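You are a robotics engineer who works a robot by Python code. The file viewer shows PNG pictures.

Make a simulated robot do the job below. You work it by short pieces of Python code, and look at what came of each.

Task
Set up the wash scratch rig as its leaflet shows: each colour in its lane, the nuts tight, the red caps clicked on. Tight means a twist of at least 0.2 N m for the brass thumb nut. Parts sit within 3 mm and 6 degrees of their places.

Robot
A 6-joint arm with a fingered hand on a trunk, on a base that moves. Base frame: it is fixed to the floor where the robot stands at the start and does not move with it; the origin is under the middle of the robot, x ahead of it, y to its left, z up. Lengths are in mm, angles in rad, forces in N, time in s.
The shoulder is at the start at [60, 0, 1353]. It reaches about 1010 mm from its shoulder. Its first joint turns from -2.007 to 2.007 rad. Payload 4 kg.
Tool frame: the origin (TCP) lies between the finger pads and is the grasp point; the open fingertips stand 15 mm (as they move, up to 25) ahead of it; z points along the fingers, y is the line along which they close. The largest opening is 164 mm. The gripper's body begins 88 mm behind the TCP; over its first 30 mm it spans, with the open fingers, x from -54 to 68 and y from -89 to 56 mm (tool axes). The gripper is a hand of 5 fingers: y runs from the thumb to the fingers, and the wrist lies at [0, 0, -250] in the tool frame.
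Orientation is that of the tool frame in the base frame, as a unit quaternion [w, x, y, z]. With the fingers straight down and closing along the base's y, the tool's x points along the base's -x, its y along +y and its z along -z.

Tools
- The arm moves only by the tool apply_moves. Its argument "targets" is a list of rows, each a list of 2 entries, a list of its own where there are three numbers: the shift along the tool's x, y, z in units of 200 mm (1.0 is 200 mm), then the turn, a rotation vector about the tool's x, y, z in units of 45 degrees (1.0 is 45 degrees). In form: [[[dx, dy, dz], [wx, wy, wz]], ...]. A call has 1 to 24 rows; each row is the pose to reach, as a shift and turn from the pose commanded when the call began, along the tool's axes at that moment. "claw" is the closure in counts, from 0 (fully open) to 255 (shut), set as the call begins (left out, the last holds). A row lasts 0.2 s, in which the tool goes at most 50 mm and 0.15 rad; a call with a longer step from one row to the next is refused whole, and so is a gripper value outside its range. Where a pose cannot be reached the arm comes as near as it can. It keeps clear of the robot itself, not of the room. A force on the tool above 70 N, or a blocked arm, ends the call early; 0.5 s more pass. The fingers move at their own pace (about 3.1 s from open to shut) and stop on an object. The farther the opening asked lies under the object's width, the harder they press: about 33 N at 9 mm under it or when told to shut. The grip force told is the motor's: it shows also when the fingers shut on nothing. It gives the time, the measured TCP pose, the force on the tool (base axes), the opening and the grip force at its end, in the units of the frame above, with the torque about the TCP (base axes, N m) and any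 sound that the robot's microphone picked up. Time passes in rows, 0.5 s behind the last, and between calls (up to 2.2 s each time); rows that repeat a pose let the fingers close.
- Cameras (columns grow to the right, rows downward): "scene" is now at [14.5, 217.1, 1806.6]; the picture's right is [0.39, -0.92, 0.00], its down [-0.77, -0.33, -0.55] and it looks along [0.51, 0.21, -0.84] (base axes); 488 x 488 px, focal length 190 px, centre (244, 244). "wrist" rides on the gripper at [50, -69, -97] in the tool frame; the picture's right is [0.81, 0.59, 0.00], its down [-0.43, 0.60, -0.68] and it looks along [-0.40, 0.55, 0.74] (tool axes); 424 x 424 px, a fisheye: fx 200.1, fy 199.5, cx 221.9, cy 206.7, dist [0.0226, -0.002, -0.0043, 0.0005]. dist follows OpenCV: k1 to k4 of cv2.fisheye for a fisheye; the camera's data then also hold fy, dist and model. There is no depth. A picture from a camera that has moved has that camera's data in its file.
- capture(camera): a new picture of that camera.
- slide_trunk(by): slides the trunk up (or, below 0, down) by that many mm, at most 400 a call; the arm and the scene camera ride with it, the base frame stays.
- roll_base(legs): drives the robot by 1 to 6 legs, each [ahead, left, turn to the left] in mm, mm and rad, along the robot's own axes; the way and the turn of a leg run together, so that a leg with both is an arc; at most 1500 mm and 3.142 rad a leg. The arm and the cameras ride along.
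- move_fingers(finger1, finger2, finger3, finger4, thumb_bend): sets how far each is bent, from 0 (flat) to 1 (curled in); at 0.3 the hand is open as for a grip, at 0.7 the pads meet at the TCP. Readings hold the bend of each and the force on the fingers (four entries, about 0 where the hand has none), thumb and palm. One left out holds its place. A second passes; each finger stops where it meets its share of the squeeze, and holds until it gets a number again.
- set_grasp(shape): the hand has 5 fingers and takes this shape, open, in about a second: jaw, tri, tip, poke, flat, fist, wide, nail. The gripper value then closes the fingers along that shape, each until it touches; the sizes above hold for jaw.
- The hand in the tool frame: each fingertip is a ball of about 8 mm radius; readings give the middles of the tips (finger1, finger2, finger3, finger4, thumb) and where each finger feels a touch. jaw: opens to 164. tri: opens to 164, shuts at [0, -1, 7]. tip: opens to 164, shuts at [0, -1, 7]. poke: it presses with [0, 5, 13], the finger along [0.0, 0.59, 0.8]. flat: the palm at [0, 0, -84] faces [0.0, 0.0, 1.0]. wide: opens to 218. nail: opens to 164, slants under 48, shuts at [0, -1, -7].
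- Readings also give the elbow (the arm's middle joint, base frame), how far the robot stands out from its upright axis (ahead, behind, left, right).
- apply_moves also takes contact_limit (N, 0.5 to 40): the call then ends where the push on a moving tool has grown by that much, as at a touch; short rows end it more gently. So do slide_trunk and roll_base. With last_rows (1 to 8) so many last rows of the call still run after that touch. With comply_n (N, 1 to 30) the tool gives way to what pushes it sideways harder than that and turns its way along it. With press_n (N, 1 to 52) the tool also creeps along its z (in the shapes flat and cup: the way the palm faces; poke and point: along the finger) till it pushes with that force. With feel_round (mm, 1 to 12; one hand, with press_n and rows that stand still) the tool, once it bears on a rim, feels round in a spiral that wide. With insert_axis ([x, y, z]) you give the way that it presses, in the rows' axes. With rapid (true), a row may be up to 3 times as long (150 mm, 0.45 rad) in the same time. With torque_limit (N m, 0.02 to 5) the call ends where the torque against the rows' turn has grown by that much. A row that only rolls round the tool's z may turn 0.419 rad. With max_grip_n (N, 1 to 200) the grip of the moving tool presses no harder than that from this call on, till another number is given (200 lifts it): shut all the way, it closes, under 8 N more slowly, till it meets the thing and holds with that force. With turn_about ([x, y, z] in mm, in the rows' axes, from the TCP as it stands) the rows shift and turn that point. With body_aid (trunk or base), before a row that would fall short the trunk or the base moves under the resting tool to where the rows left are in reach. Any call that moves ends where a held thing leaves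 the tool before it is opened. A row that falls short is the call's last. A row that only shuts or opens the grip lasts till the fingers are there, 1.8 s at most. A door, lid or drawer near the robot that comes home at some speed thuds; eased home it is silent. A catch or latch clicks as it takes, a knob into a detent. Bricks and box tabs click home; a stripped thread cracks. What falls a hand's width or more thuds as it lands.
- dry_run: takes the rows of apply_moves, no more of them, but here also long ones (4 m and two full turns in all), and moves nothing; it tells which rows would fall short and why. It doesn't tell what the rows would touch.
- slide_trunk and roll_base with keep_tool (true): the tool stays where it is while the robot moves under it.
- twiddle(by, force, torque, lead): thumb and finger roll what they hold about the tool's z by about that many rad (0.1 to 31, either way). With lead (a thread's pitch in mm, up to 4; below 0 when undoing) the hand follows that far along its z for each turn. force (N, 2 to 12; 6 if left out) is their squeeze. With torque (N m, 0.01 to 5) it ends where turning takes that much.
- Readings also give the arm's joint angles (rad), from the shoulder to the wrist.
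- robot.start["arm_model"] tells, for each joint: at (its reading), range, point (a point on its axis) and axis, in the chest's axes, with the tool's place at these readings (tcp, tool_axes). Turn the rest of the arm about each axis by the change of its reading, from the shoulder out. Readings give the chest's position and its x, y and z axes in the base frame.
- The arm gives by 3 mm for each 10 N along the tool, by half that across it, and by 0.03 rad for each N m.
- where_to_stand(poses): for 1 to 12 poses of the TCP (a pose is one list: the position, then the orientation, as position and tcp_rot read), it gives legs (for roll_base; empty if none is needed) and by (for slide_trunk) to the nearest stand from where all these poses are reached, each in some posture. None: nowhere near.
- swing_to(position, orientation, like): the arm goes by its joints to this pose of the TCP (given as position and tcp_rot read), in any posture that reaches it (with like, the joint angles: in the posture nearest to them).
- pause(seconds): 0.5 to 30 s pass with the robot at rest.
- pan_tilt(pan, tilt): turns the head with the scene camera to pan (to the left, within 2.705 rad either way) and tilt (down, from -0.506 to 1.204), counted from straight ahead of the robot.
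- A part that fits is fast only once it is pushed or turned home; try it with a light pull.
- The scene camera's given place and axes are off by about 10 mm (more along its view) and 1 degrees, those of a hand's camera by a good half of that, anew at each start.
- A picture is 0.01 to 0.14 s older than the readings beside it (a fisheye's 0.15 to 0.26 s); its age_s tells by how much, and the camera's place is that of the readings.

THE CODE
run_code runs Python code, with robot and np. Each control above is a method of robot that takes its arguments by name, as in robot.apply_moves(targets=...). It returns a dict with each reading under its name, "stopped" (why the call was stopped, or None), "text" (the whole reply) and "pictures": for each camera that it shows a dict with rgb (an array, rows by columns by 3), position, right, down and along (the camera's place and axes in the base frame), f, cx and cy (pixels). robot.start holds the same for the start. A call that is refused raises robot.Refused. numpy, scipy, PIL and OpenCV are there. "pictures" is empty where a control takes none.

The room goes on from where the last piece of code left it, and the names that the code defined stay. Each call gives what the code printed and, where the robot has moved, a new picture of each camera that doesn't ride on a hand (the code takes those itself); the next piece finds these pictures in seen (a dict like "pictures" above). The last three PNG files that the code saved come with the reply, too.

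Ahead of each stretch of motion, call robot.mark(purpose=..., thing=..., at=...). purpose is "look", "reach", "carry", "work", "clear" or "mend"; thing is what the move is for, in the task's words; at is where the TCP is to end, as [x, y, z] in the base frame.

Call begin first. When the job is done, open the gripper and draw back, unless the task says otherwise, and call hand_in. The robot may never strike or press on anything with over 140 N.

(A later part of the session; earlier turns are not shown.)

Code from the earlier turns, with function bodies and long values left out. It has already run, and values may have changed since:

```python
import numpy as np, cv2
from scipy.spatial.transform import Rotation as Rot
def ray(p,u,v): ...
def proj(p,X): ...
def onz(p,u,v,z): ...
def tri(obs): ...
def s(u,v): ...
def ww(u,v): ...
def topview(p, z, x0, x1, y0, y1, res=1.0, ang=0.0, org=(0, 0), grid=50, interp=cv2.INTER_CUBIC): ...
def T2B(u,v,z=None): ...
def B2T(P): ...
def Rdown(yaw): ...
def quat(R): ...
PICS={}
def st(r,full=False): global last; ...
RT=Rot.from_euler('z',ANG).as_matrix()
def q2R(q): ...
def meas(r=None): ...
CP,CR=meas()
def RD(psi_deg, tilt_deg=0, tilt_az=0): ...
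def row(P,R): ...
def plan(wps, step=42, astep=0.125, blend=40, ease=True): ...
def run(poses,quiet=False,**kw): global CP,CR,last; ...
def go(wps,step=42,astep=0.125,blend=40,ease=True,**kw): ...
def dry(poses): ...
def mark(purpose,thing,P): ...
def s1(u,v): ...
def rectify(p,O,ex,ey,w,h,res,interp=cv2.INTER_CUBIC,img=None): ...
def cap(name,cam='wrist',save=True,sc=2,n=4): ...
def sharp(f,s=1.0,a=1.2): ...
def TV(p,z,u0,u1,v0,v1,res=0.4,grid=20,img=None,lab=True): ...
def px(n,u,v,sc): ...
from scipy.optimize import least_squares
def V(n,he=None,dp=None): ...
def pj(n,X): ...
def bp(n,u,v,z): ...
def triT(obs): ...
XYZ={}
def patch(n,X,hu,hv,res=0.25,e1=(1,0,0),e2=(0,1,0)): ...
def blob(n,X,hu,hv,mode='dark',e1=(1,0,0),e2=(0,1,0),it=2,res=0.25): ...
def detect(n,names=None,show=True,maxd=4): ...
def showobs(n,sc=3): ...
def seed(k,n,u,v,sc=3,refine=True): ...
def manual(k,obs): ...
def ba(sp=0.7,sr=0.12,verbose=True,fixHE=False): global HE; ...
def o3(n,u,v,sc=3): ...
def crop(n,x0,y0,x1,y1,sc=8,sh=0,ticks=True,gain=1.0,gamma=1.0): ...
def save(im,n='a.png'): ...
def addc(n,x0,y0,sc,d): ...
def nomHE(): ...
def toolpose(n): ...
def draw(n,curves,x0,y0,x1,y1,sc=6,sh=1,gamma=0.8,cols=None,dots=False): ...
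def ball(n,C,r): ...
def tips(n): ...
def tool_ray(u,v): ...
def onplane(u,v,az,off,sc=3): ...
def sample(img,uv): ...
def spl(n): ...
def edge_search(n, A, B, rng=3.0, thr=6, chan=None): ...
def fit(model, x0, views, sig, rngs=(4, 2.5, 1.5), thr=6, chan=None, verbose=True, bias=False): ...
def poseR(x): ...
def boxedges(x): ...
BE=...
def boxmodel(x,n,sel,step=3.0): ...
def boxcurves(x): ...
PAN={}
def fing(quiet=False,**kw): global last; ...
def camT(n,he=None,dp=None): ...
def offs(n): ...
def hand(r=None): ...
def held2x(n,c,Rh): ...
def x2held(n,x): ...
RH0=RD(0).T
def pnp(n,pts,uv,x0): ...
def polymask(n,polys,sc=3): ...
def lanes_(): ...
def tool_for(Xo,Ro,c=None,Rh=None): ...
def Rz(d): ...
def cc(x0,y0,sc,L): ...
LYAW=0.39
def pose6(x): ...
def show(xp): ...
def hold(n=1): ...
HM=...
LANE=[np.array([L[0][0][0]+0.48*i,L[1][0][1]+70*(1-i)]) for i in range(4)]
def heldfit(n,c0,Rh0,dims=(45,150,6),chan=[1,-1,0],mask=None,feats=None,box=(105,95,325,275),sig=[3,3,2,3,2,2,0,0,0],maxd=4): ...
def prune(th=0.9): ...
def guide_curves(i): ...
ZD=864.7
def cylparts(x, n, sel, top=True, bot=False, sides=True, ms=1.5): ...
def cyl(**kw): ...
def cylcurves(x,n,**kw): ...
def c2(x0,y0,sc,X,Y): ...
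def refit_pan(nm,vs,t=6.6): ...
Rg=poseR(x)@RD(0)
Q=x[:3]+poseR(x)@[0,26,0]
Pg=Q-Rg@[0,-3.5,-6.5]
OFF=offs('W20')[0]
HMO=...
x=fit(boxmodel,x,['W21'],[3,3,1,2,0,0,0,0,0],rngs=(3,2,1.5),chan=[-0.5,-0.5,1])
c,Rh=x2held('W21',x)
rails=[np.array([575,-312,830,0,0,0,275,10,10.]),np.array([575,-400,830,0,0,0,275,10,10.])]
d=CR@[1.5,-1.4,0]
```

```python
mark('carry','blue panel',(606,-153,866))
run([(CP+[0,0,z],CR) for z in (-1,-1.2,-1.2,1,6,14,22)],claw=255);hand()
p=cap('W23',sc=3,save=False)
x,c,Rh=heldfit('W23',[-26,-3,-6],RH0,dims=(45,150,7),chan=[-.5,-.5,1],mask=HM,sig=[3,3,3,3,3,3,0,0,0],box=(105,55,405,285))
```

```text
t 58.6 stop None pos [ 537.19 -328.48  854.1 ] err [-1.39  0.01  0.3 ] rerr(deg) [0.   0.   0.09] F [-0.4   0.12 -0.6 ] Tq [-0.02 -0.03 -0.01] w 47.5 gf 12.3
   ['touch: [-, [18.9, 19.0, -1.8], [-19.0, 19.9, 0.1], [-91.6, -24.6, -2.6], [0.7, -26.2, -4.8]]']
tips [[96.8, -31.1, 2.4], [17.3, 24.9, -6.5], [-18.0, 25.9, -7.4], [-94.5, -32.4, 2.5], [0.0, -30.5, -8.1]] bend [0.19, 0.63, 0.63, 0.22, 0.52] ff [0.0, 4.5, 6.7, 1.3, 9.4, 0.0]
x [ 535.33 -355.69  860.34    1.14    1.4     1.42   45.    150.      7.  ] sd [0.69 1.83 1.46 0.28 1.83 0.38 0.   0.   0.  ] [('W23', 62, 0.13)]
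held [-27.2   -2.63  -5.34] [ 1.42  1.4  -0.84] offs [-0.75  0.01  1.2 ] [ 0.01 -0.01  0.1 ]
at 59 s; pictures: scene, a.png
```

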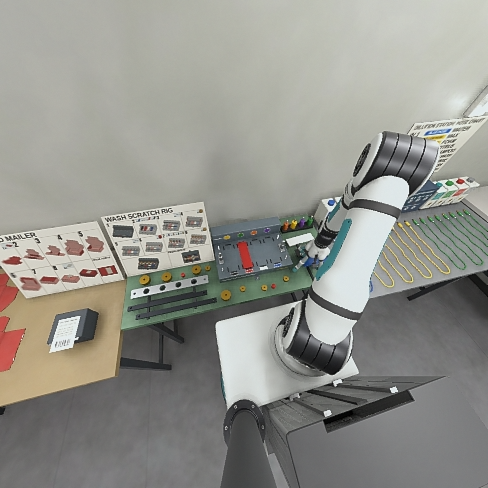

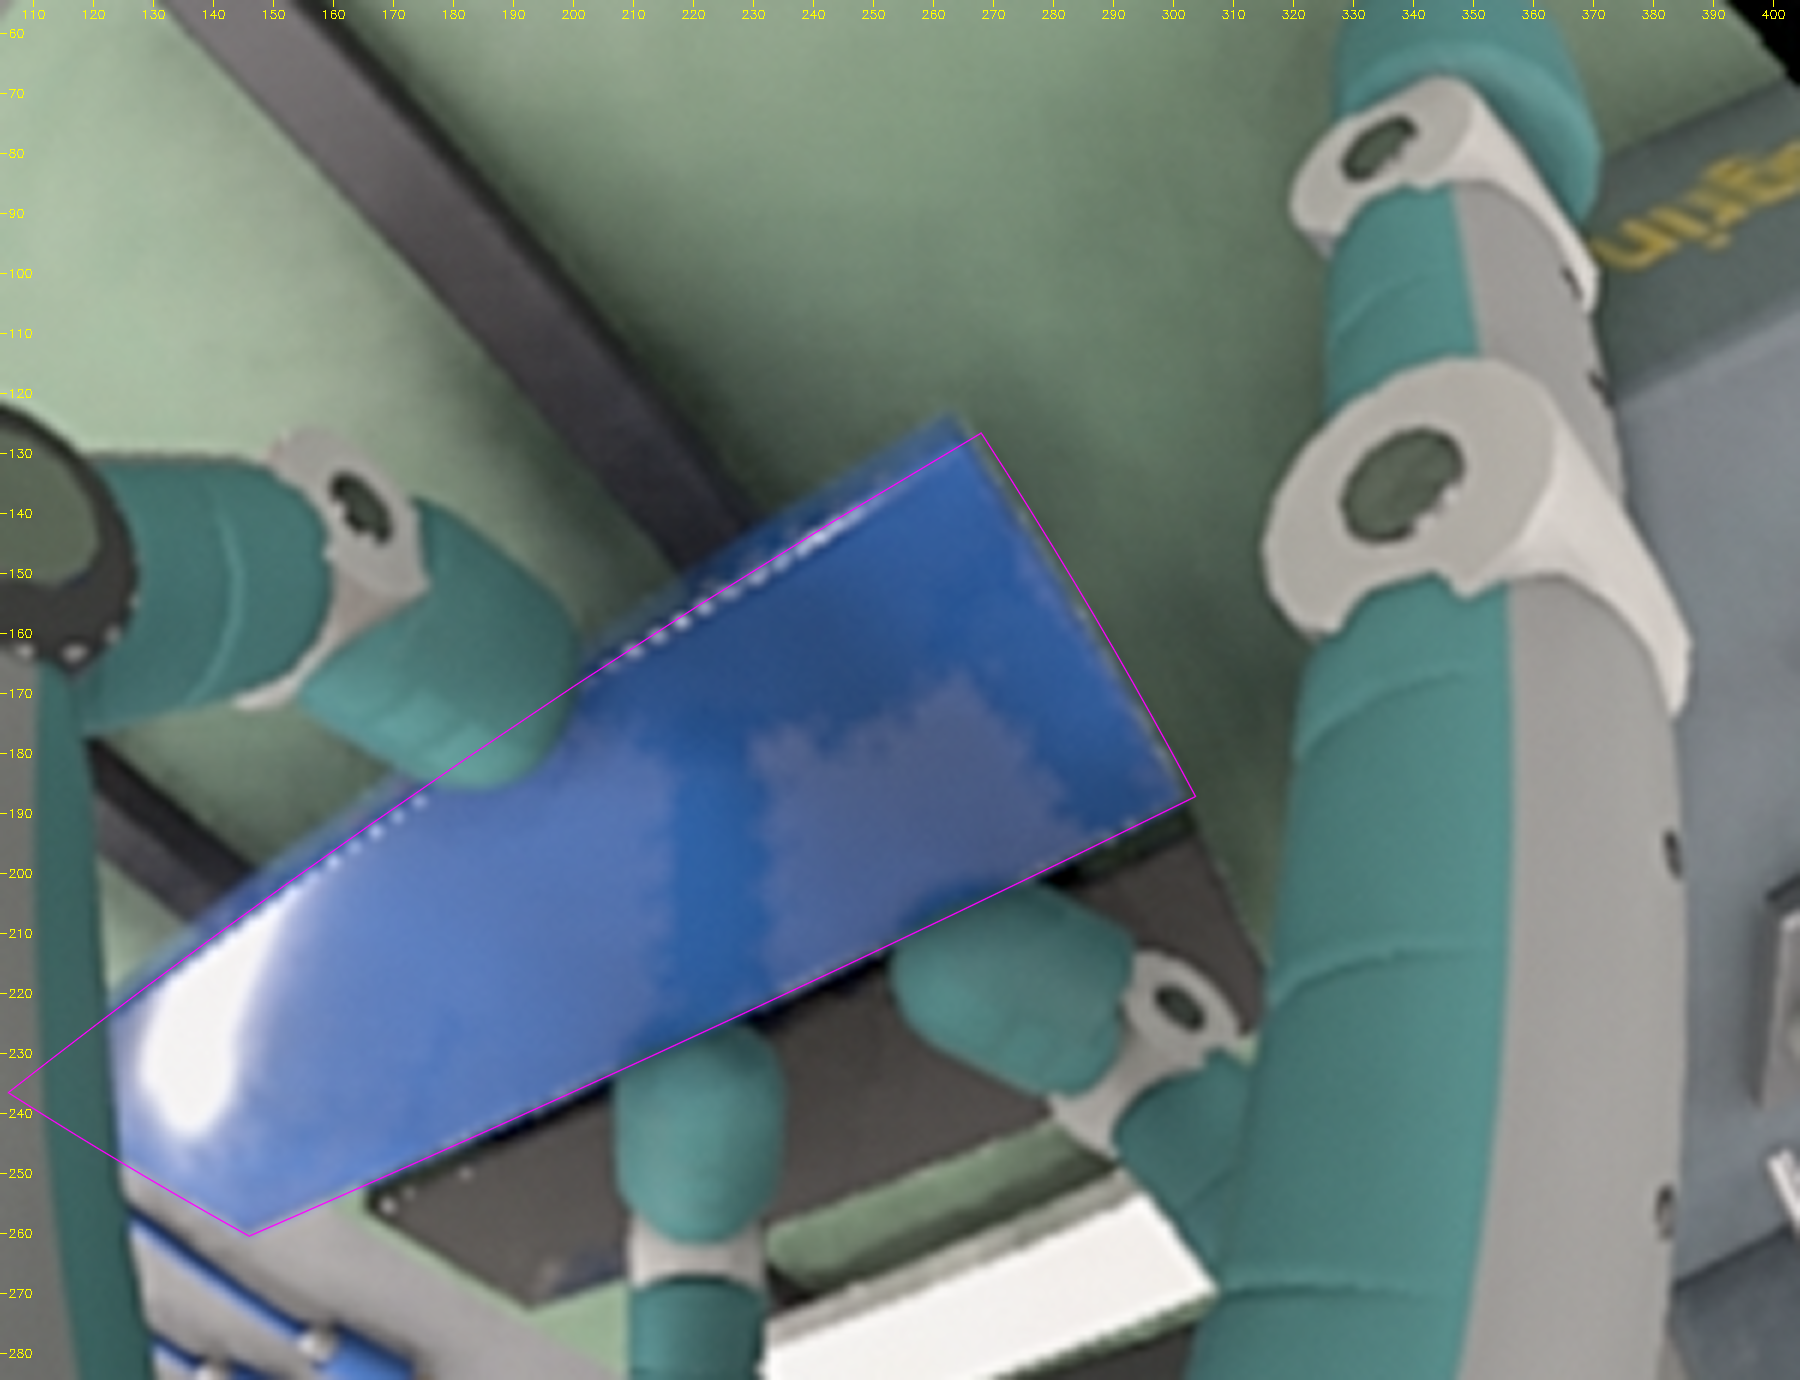

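```python
HC,HR=np.array([-27.8,-2.6,-5.3]),Rh
OFF=np.array([-0.5,-0.5,1.0])
P,R=tool_for(*pose6(np.array([*LANE[3],ZD+7+13,90+LYAW,0,0.5])));print(P)
go([((537,-325,948),RD(5)),((585,-190,950),RD(75)),(P-OFF+[0,0,62],R),(P-OFF,R)],step=30,astep=0.11,blend=25);hand()
fing(finger4=0.0)
p=cap('W24',sc=3)
```

```text
[ 604.37 -153.85  879.04]
t 63.2 stop None pos [ 603.61 -153.84  878.9 ] err [-1.26 -0.49  0.86] rerr(deg) [ 0.16 -0.26  0.18] F [ 0.31 -0.65 -0.1 ] Tq [-0.06 -0.02 -0.01] w 47.0 gf 11.8
   ['touch: [-, [19.3, 19.1, -2.2], [-19.1, 19.7, 0.0], [-91.0, -26.7, 0.1], [1.4, -25.4, -3.2]]']
tips [[96.8, -31.1, 2.4], [18.4, 24.5, -5.6], [-18.0, 25.9, -7.4], [-92.9, -32.6, 3.0], [0.0, -30.5, -8.1]] bend [0.19, 0.63, 0.63, 0.23, 0.52] ff [0.0, 4.3, 8.7, 2.3, 10.7, 0.0]
t 64.1 None tips [[96.8, -31.1, 2.4], [17.3, 25.9, -6.2], [-19.0, 26.1, -6.7], [-109.4, -36.1, -8.1], [0.0, -30.5, -8.1]] bend [0.19, 0.63, 0.63, 0.09, 0.52] ff [0.0, 4.9, 5.9, 0.0, 10.2, 0.1] F [-0.19  0.46 -0.9 ] w 82.9 gf 10.0 ['mean force: [0.01, 0.05, -0.37]', 'touch: [-, [18.7, 18.5, -1.3], [-19.9, 19.4, -0.1], -, [-1.3, -26.0, -3.0]]']
at 64 s; pictures: scene, W24.png
```

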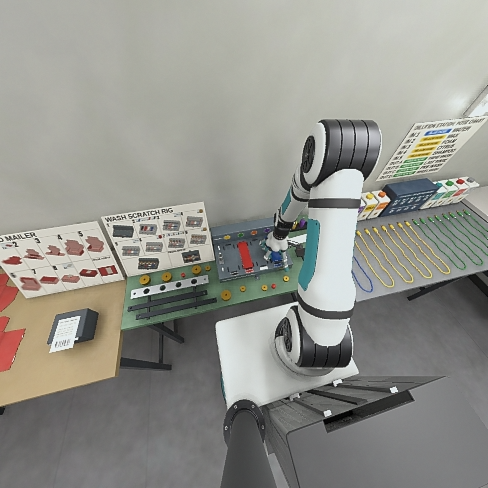

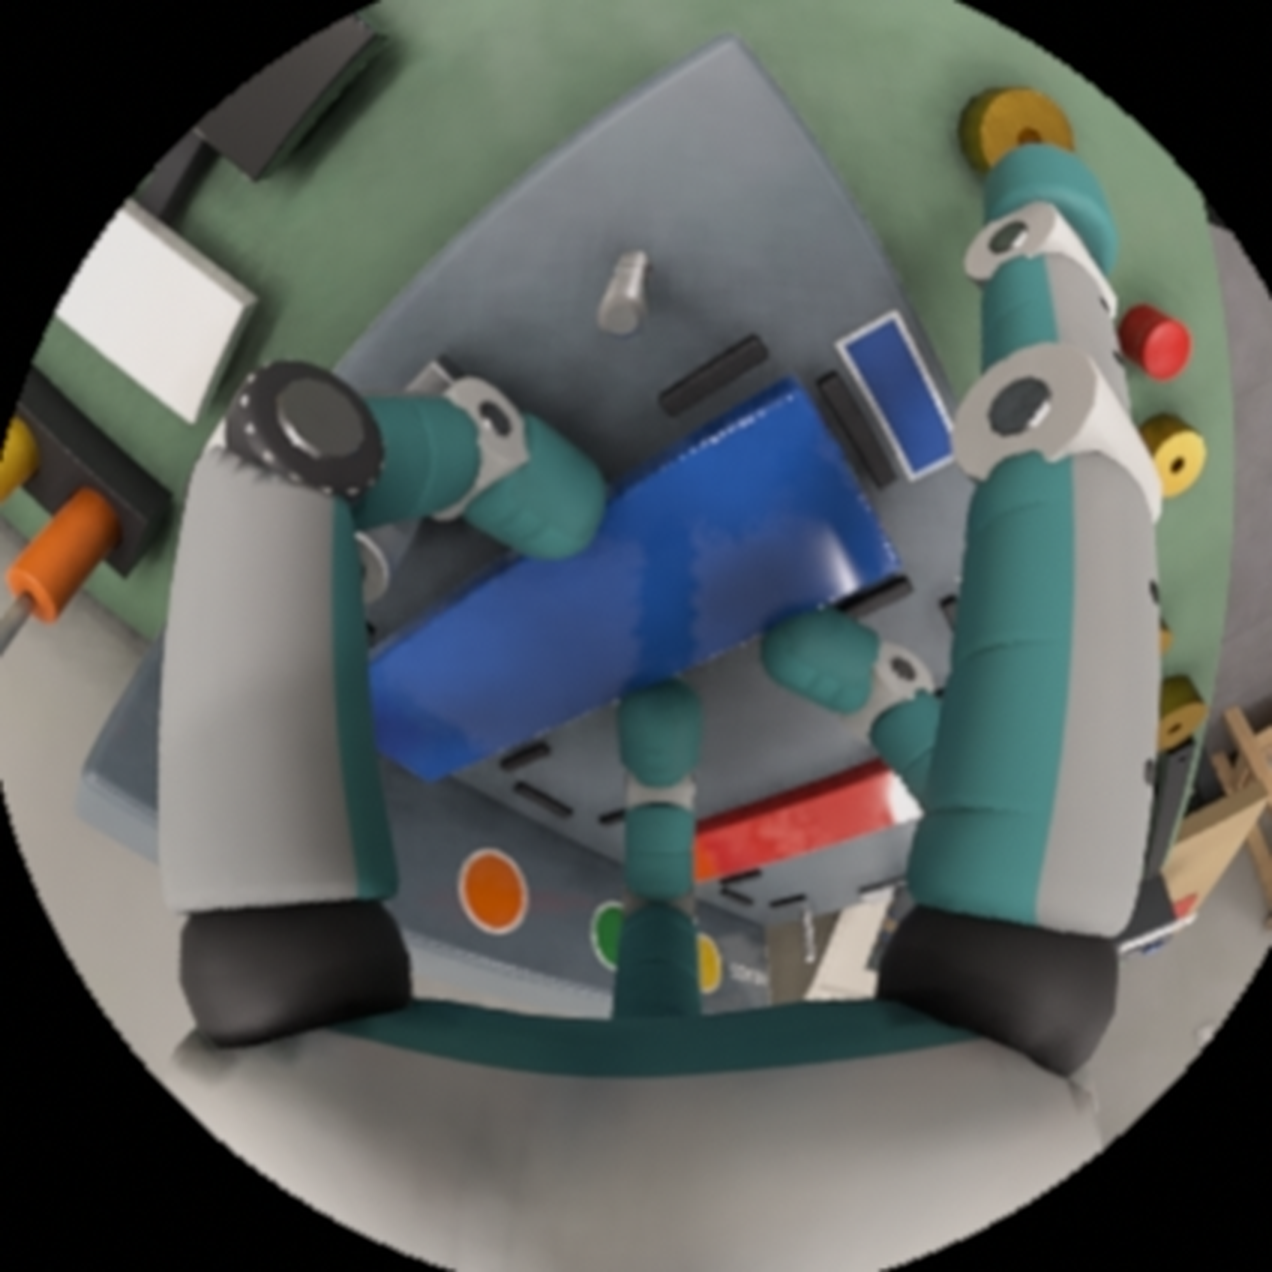

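```python
def fit(model,x0,views,sig,rngs=(4,2.5,1.5),thr=6,chan=None,verbose=True):
    x0=np.array(x0,float);x=x0.copy();sig=np.array(sig,float);fr=sig>0
    for rng in list(rngs)+[rngs[-1]]:
        data=[];sc=max(0.35,rng/2.5) if rng>rngs[-1] else 0.4
        for n in views:
            sel=model(x,n,None);A,B=model(x,n,sel);e,nn,ok=edge_search(n,A,B,rng,thr,chan);data.append((n,sel,e[ok],nn[ok],ok,V(n)))
        def res(y,parts=False):
            xx=x.copy();xx[fr]=y;r=[]
            for n,sel,e,nn,ok,vv in data:
                A,B=model(xx,n,sel);r.append(((proj(vv,A[ok]@RT.T)-e)*nn).sum(1))
            if parts: return r
            r=np.concatenate(r)/sc;r=np.sign(r)*np.sqrt(np.log1p(r**2))*sc/0.3
            return np.r_[r*0.5,(xx[fr]-x0[fr])/sig[fr]]
        s_=least_squares(res,x[fr]);x[fr]=s_.x
    sd=np.zeros(len(x));sd[fr]=np.sqrt(np.diag(np.linalg.inv(s_.jac.T@s_.jac)))
    fit.data=data;fit.sd=sd
    if verbose: print('x',x,'sd',sd,[(d[0],len(r),round(float(np.median(np.abs(r))),2) if len(r) else None) for d,r in zip(data,res(s_.x,True))])
    return x
def edots(im,n,x0,y0,sc):
    for d in fit.data:
        if d[0]==n:
            for q in (d[2]-[x0,y0]+.5)*sc-.5: cv2.circle(im,(int(q[0]*16),int(q[1]*16)),24,(255,255,0),-1,cv2.LINE_AA,4)
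    return im
def heldfit(n,c0,Rh0,dims=(45,150,7),chan=[1,-1,0],mask=None,feats=None,box=(105,95,325,275),sig=[3,3,2,3,2,2,0,0,0],maxd=4,extra=[],thr=6):
    if mask is not None: polymask(n,mask)
    if feats: print(detect(n,feats,maxd=maxd));ba(sp=0.7,sr=0.1,verbose=False);prune() and ba(sp=0.7,sr=0.1,verbose=False)
    x=fit(boxmodel,np.r_[held2x(n,c0,Rh0),dims],[n],sig,rngs=(4,2.5,1.5),chan=chan,thr=thr)
    c,Rh=x2held(n,x);print('held',c,np.degrees(Rot.from_matrix(Rh@RH0.T).as_rotvec()),'offs',*offs(n))
    b=boxcurves(x);save(edots(draw(n,b+extra,*box,6,cols=[(255,0,255)]*4+[(0,255,255)]*len(extra)),n,box[0],box[1],6));return x,c,Rh
seed('nB','W24',1177,464);seed('Dfr','W24',736,38,refine=False)
x,c,Rh=heldfit('W24',HC,HR,chan=[-.5,-.5,1],mask=HM,feats=['g301','g211','e21','st2','lab3','g010','e01'],extra=guide_curves(3),box=(105,75,325,275))
print(LANE[3],XYZ['g301'],XYZ['g300'],XYZ['g311'],XYZ['g310'])
```

```text
['g010', 'g211', 'e21', 'st2', 'lab3']
HE [2.18 2.2  3.49] [-0.66 -0.19 -0.16] sd [0.39 1.57 1.42] [0.06 0.07 0.07] cost 147.14760205900927 guide z 866.6673717474422
pruned [('g201', 'W11', np.float64(0.9))]
HE [2.03 2.28 3.29] [-0.68 -0.18 -0.17] sd [0.39 1.57 1.42] [0.06 0.07 0.07] cost 133.95299023556296 guide z 866.9628049915744
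x [ 633.59 -157.95  884.12   89.4     0.15   -0.33   45.    150.      7.  ] sd [0.12 0.38 0.79 0.22 1.08 0.33 0.   0.   0.  ] [('W24', 74, 0.13)]
held [-29.22  -3.08  -4.84] [1.63 0.8  0.46] offs [-0.39 -1.31  0.75] [ 0.05 -0.25  0.31]
Traceback (most recent call last):
  File "code53", line 33, in <module>
    print(LANE[3],XYZ['g301'],XYZ['g300'],XYZ['g311'],XYZ['g310'])
                  ~~~^^^^^^^^
KeyError: 'g301'
at 64 s; pictures: a.png
```

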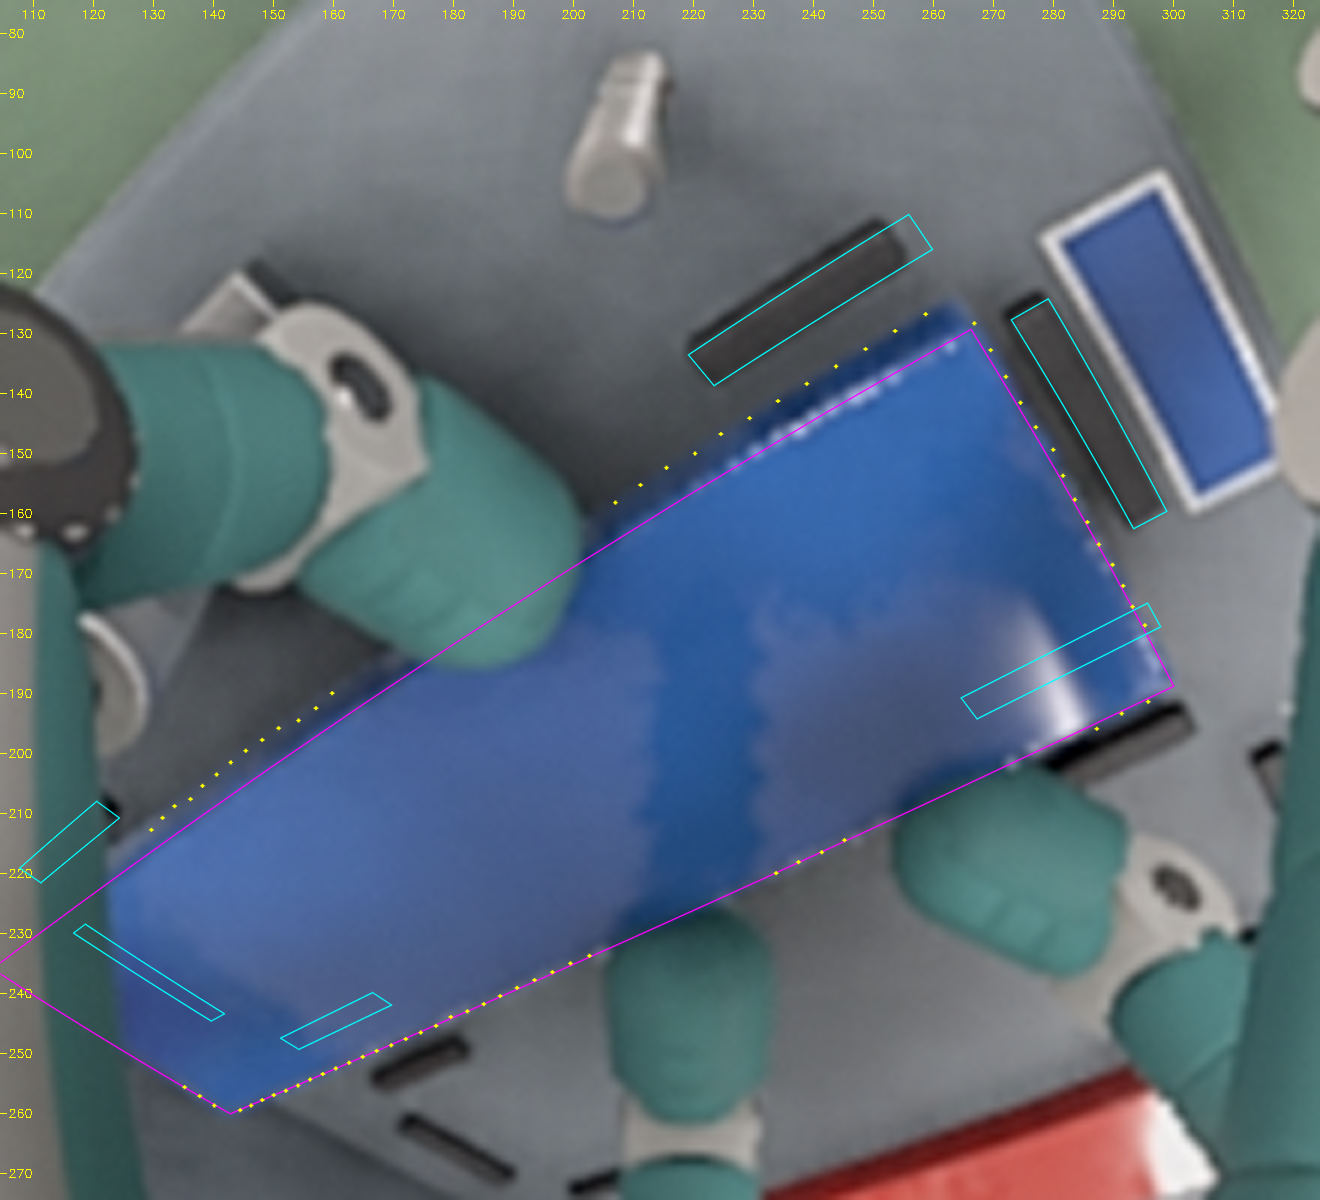

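```python
def corr(n,Xo,Ro,c,Rh):
    # commanded pose that brings the held thing to (Xo,Ro), from the offset seen in view n
    P,R=tool_for(Xo,Ro,c,Rh);P0,R0=toolpose(n);p=PICS[n]
    return p['cp']+(P-P0),(R@R0.T)@p['cr']
P,R=corr('W24',*pose6(np.array([*LANE[3],ZD+7,90+LYAW,x[4],x[5]])),c,Rh)
go([(P+[0,0,7],R),(P+[0,0,-3],R)],step=2.5,blend=1.5,contact_limit=5,ease=False);hand()
p=cap('W25',sc=3,save=False)
x,c,Rh=heldfit('W25',c,Rh,chan=[-.5,-.5,1],mask=HM,feats=['g211','e21','st2','lab3','g010','e01'],extra=guide_curves(3),box=(105,75,325,275))
```

```text
t 65.9 stop stopped in row 6: the force on the tool changed by as much as was asked; the commanded pose now lies on the row's line, as far along as the tool got pos [ 603.03 -151.87  870.1 ] err [0. 0. 0.] rerr(deg) [0.13 0.09 0.13] F [-0.11  0.41  0.7 ] Tq [-0.03  0.02 -0.04] w 82.9 gf 11.1
   ['touch: [-, [18.9, 18.4, -0.4], [-19.6, 18.5, 0.7], -, [-2.2, -26.5, -0.6]]', "stopped in row 6: the force on the tool changed by as much as was asked; the commanded pose now lies on the row's line, as far along as the tool got"]
tips [[96.8, -31.1, 2.4], [18.4, 25.9, -6.8], [-19.0, 26.1, -6.7], [-110.4, -36.7, -9.4], [0.0, -30.5, -8.1]] bend [0.19, 0.63, 0.63, 0.05, 0.52] ff [0.0, 4.6, 6.1, 0.1, 11.3, 0.0]
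['g010', 'g211', 'e21', 'st2', 'lab3']
HE [2.03 2.28 3.32] [-0.68 -0.19 -0.17] sd [0.38 1.56 1.42] [0.06 0.07 0.07] cost 134.9595153534384 guide z 866.863681909417
x [ 632.06 -153.95  876.41   89.69    2.88   -0.35   45.    150.      7.  ] sd [0.11 0.47 0.84 0.26 0.97 0.32 0.   0.   0.  ] [('W25', 76, 0.11)]
held [-28.83  -1.8   -5.27] [4.34 0.52 1.07] offs [ 0.26 -0.54  0.65] [0.02 0.03 0.26]
at 66 s; pictures: scene, a.png
```

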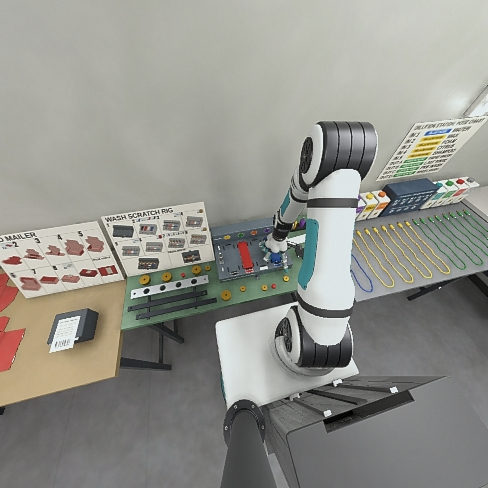

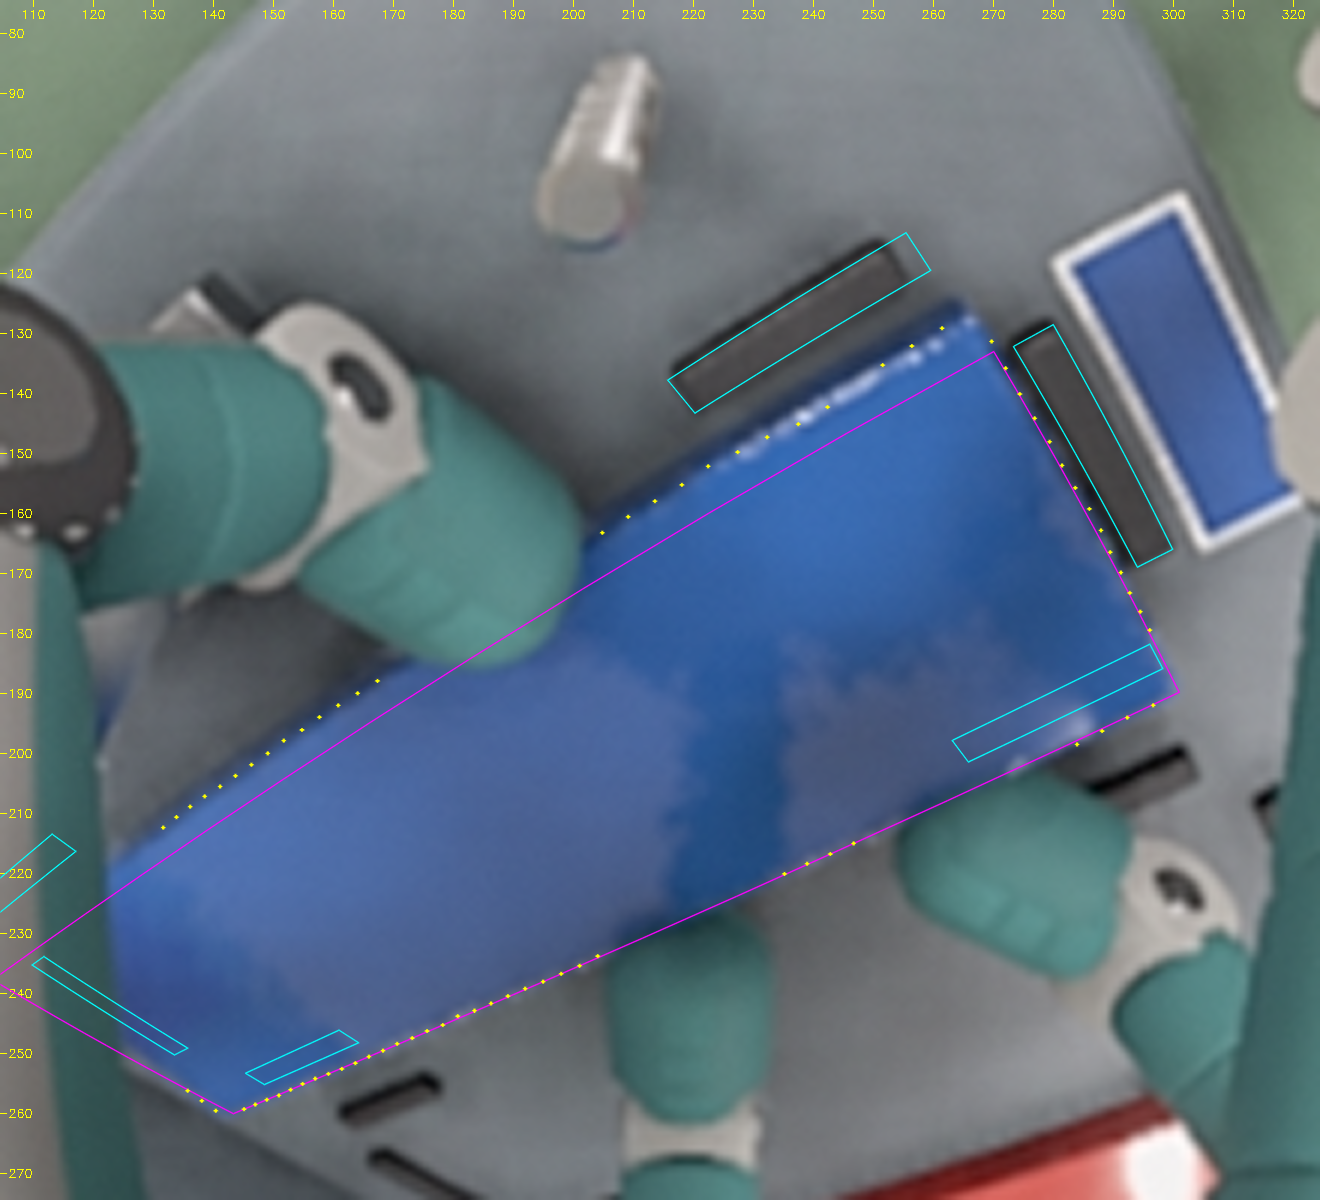

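```python
def edge_search(n,A,B,rng=3.0,thr=6,chan=None):
    a=pj(n,A);b=pj(n,B);t=b-a;t/=np.linalg.norm(t,axis=1)[:,None]+1e-9;nn=np.stack([-t[:,1],t[:,0]],1)
    ss=np.arange(-rng-.5,rng+.51,0.125);uv=a[:,None]+ss[None,:,None]*nn[:,None]
    pr=(sample(spl(n),uv)+sample(spl(n),uv+t[:,None]*.7)+sample(spl(n),uv-t[:,None]*.7))/3
    if callable(chan): pr=chan(pr)[...,None]
    elif chan is not None: pr=(pr@np.array(chan,float))[...,None]
    g=np.linalg.norm(pr[:,8:]-pr[:,:-8],axis=2);sc=ss[4:-4]
    gw=g*np.exp(-0.5*(sc/(rng*1.2))**2);i=gw.argmax(1);N=np.arange(len(a))
    for _ in range(6):
        ip=np.minimum(i+1,len(sc)-1);im=np.maximum(i-1,0);i=np.where(g[N,ip]>g[N,i],ip,np.where(g[N,im]>g[N,i],im,i))
    ok=(g[N,i]>thr)&(i>0)&(i<len(sc)-1)&(np.hypot(a[:,0]-221.9,a[:,1]-206.7)<224)&(a.min(1)>3)&(a.max(1)<420)
    m=PICS[n].get('mask')
    if m is not None: ok&=~m[np.clip(a[:,1].round().astype(int),0,423),np.clip(a[:,0].round().astype(int),0,423)]
    return a+sc[i][:,None]*nn,nn,ok
blueness=lambda q:200*np.minimum((q[...,2]-q[...,0])/(q.sum(-1)+30),0.25)
for n in ['W24','W25']:
    x,c,Rh=heldfit(n,[-29,-3.3,-4.5],RH0,chan=blueness,extra=guide_curves(3),box=(105,95,325,275),thr=4,sig=[3,3,2,3,4,2,0,0,0]);print(boxedges(x)[0][4:])
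save(np.hstack([crop('W24',205,100,310,215,7,1,gamma=.7),crop('W25',205,100,310,215,7,1,gamma=.7)]),'b.png')
```

```text
x [ 633.19 -157.68  883.08   88.81   -0.34   -1.33   45.    150.      7.  ] sd [0.16 0.52 1.12 0.27 1.57 0.46 0.   0.   0.  ] [('W24', 70, 0.29)]
held [-28.84  -2.77  -3.78] [ 1.16 -0.22  1.03] offs [-0.44 -1.38  0.77] [ 0.04 -0.24  0.3 ]
[[ 558.86 -133.57  874.47]
 [ 557.92 -178.56  874.21]
 [ 707.85 -181.7   877.68]
 [ 708.78 -136.71  877.95]]
x [ 631.34 -154.38  875.33   91.63   -0.01    1.58   45.    150.      7.  ] sd [0.16 0.82 1.61 0.29 2.04 0.41 0.   0.   0.  ] [('W25', 69, 0.23)]
held [-28.08  -2.24  -4.21] [ 1.45  2.45 -0.81] offs [ 0.26 -0.54  0.65] [0.02 0.03 0.26]
[[ 555.56 -134.02  870.4 ]
 [ 556.84 -179.    870.39]
 [ 706.73 -174.74  866.26]
 [ 705.45 -129.76  866.27]]
at 66 s; pictures: a.png, b.png
```

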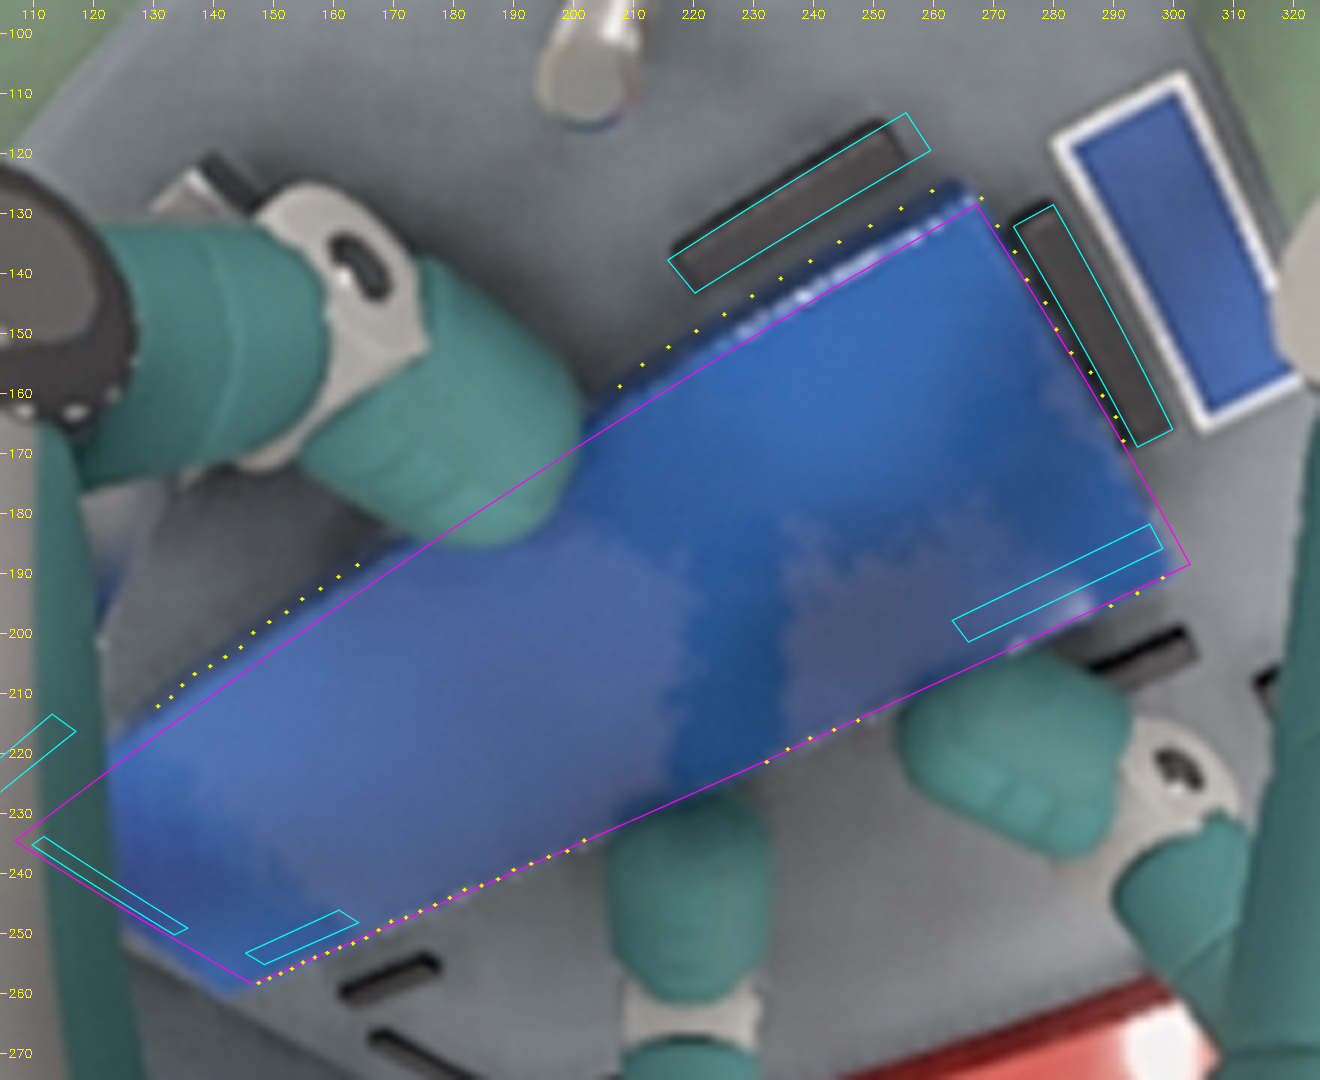

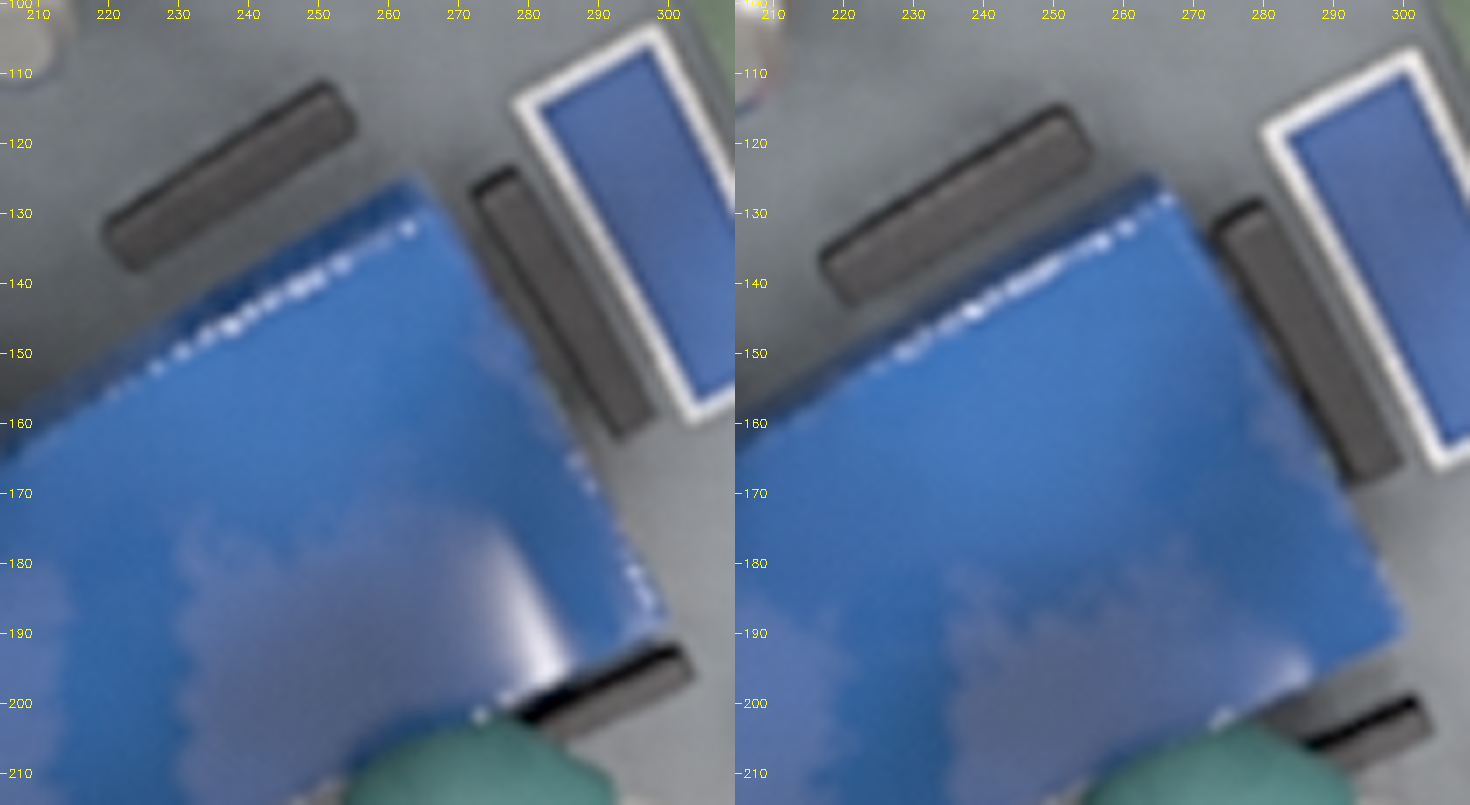

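```python
Rn=Rz(-0.4)@CR
run([(CP+[0.3,-1.0,0.6],Rn),(CP+[0.3,-1.7,0.3],Rn)]+[(CP+[0.3,-1.7,-z],Rn) for z in (1,2.5,4,5.5,7)],contact_limit=5);hand()
p=cap('W26',sc=3,save=False)
x,c,Rh=heldfit('W26',[-29,-3.3,-4.5],RH0,chan=[-.5,-.5,1],mask=HM,feats=['g211','e21','st2','lab3','g010','e01'],extra=guide_curves(3),sig=[3,3,2,3,4,2,0,0,0]);print(boxedges(x)[0][4:])
```

```text
t 67.4 stop stopped in row 5: the force on the tool changed by as much as was asked; the commanded pose now lies on the row's line, as far along as the tool got pos [ 602.74 -154.72  871.  ] err [0. 0. 0.] rerr(deg) [-0.03 -0.09  0.31] F [-0.36  0.56  0.2 ] Tq [-0.02  0.01  0.05] w 82.9 gf 10.8
   ['touch: [-, [19.3, 19.4, -0.6], [-19.9, 19.0, 0.1], -, [0.1, -25.6, -1.1]]', "stopped in row 5: the force on the tool changed by as much as was asked; the commanded pose now lies on the row's line, as far along as the tool got"]
tips [[96.8, -31.1, 2.4], [18.7, 26.3, -6.3], [-19.0, 26.1, -6.7], [-110.4, -36.7, -9.4], [0.2, -30.6, -7.9]] bend [0.19, 0.62, 0.62, 0.05, 0.52] ff [0.2, 4.2, 7.1, 0.1, 11.3, 0.1]
['g010', 'g211', 'e21', 'st2', 'lab3']
HE [2.   2.25 3.4 ] [-0.66 -0.19 -0.16] sd [0.38 1.56 1.42] [0.05 0.07 0.07] cost 136.64840943004208 guide z 866.815026833722
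x [ 632.11 -156.63  876.36   89.89    4.39   -0.26   45.    150.      7.  ] sd [0.12 0.47 0.85 0.27 0.96 0.33 0.   0.   0.  ] [('W26', 75, 0.12)]
held [-28.79  -1.32  -5.26] [5.67 0.67 0.46] offs [ 0.66 -0.66 -0.33] [-0.15 -0.03  0.25]
[[ 557.19 -134.6   867.32]
 [ 557.1  -179.47  870.76]
 [ 707.1  -179.72  871.44]
 [ 707.19 -134.85  868.  ]]
at 67 s; pictures: scene, a.png
```

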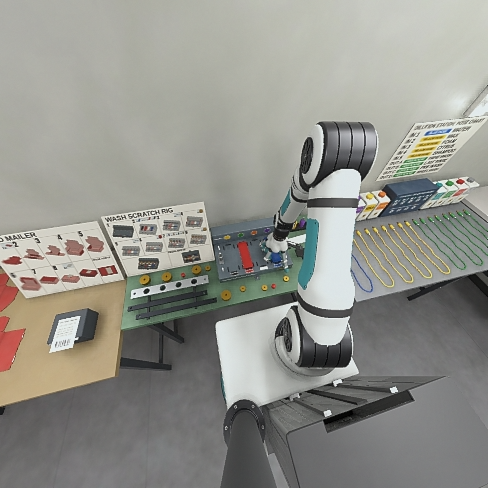

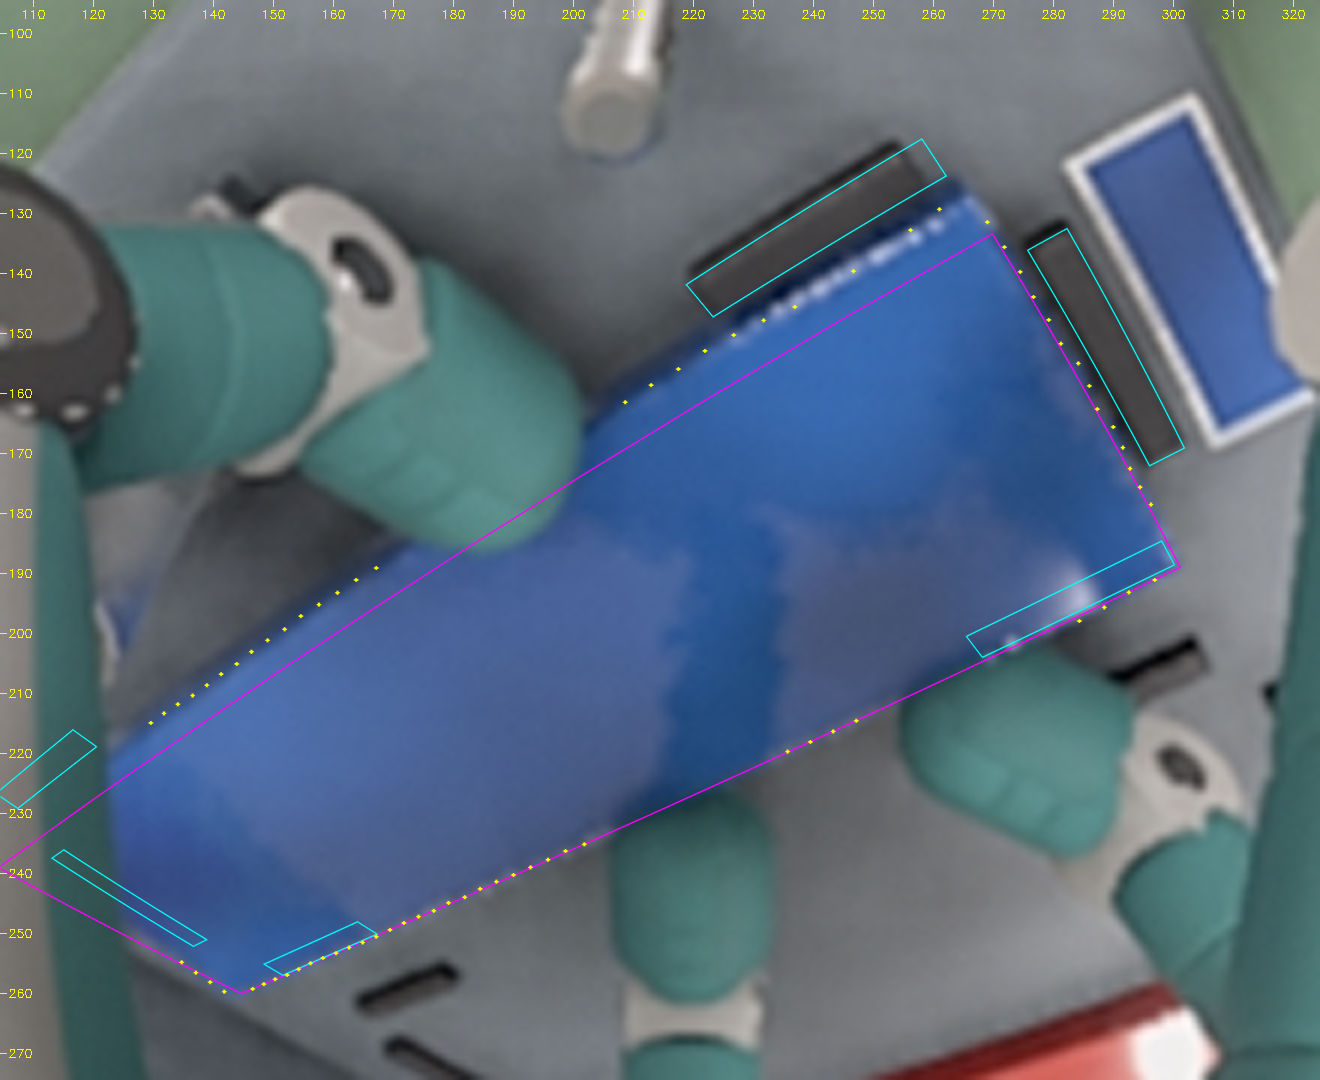

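```python
def topmodel(x,n,sel,step=3.0):
    C,R=boxedges(x)
    if sel is None:
        out=[]
        for i,j,f1,f2 in BE[:4]:
            L=np.linalg.norm(C[i]-C[j])
            for w in np.arange(3,L-2.9,step)/L: out.append((i,j,w))
        return np.array(out)
    return boxmodel(x,n,sel)
for n in ['W24','W25','W26']:
    x=fit(topmodel,np.r_[held2x(n,[-29,-3.3,-4.5],RH0),45,150,7],[n],[3,3,3,3,6,3,0,0,0],rngs=(3,2,1.5),chan=[-.5,-.5,1],thr=4)
    c,Rh=x2held(n,x);print('held',c,np.degrees(Rot.from_matrix(Rh@RH0.T).as_rotvec()));print(boxedges(x)[0][:4])
save(edots(draw(n,boxcurves(x),105,95,325,275,6),n,105,95,6))
save(np.vstack([crop(n,110,150,230,235,6,1,gamma=.6) for n in ['W24','W26']]),'b.png')
```

```text
x [ 633.21 -158.23  883.79   89.18   -0.99   -0.43   45.    150.      7.  ] sd [0.13 0.55 0.89 0.28 0.89 0.38 0.   0.   0.  ] [('W24', 72, 0.14)]
held [-28.98  -3.28  -4.48] [0.5  0.69 0.68]
[[ 558.54 -134.66  883.62]
 [ 557.9  -179.65  882.84]
 [ 707.88 -181.8   883.96]
 [ 708.52 -136.82  884.74]]
x [ 631.84 -155.67  875.11   89.87   -4.57   -0.13   45.    150.      7.  ] sd [0.11 0.54 0.88 0.25 1.01 0.35 0.   0.   0.  ] [('W25', 74, 0.11)]
held [-28.67  -3.51  -3.97] [-3.1   0.69  0.97]
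[[ 556.89 -133.06  876.73]
 [ 556.79 -177.92  873.15]
 [ 706.79 -178.27  873.48]
 [ 706.89 -133.42  877.07]]
x [ 631.89 -158.44  875.26   90.09   -3.04   -0.02   45.    150.      7.  ] sd [0.13 0.54 0.89 0.26 0.98 0.36 0.   0.   0.  ] [('W26', 75, 0.13)]
held [-28.54  -3.16  -4.21] [-1.75  0.88  0.33]
[[ 556.86 -136.09  876.42]
 [ 556.92 -181.02  874.04]
 [ 706.92 -180.8   874.1 ]
 [ 706.86 -135.87  876.48]]
at 67 s; pictures: a.png, b.png
```

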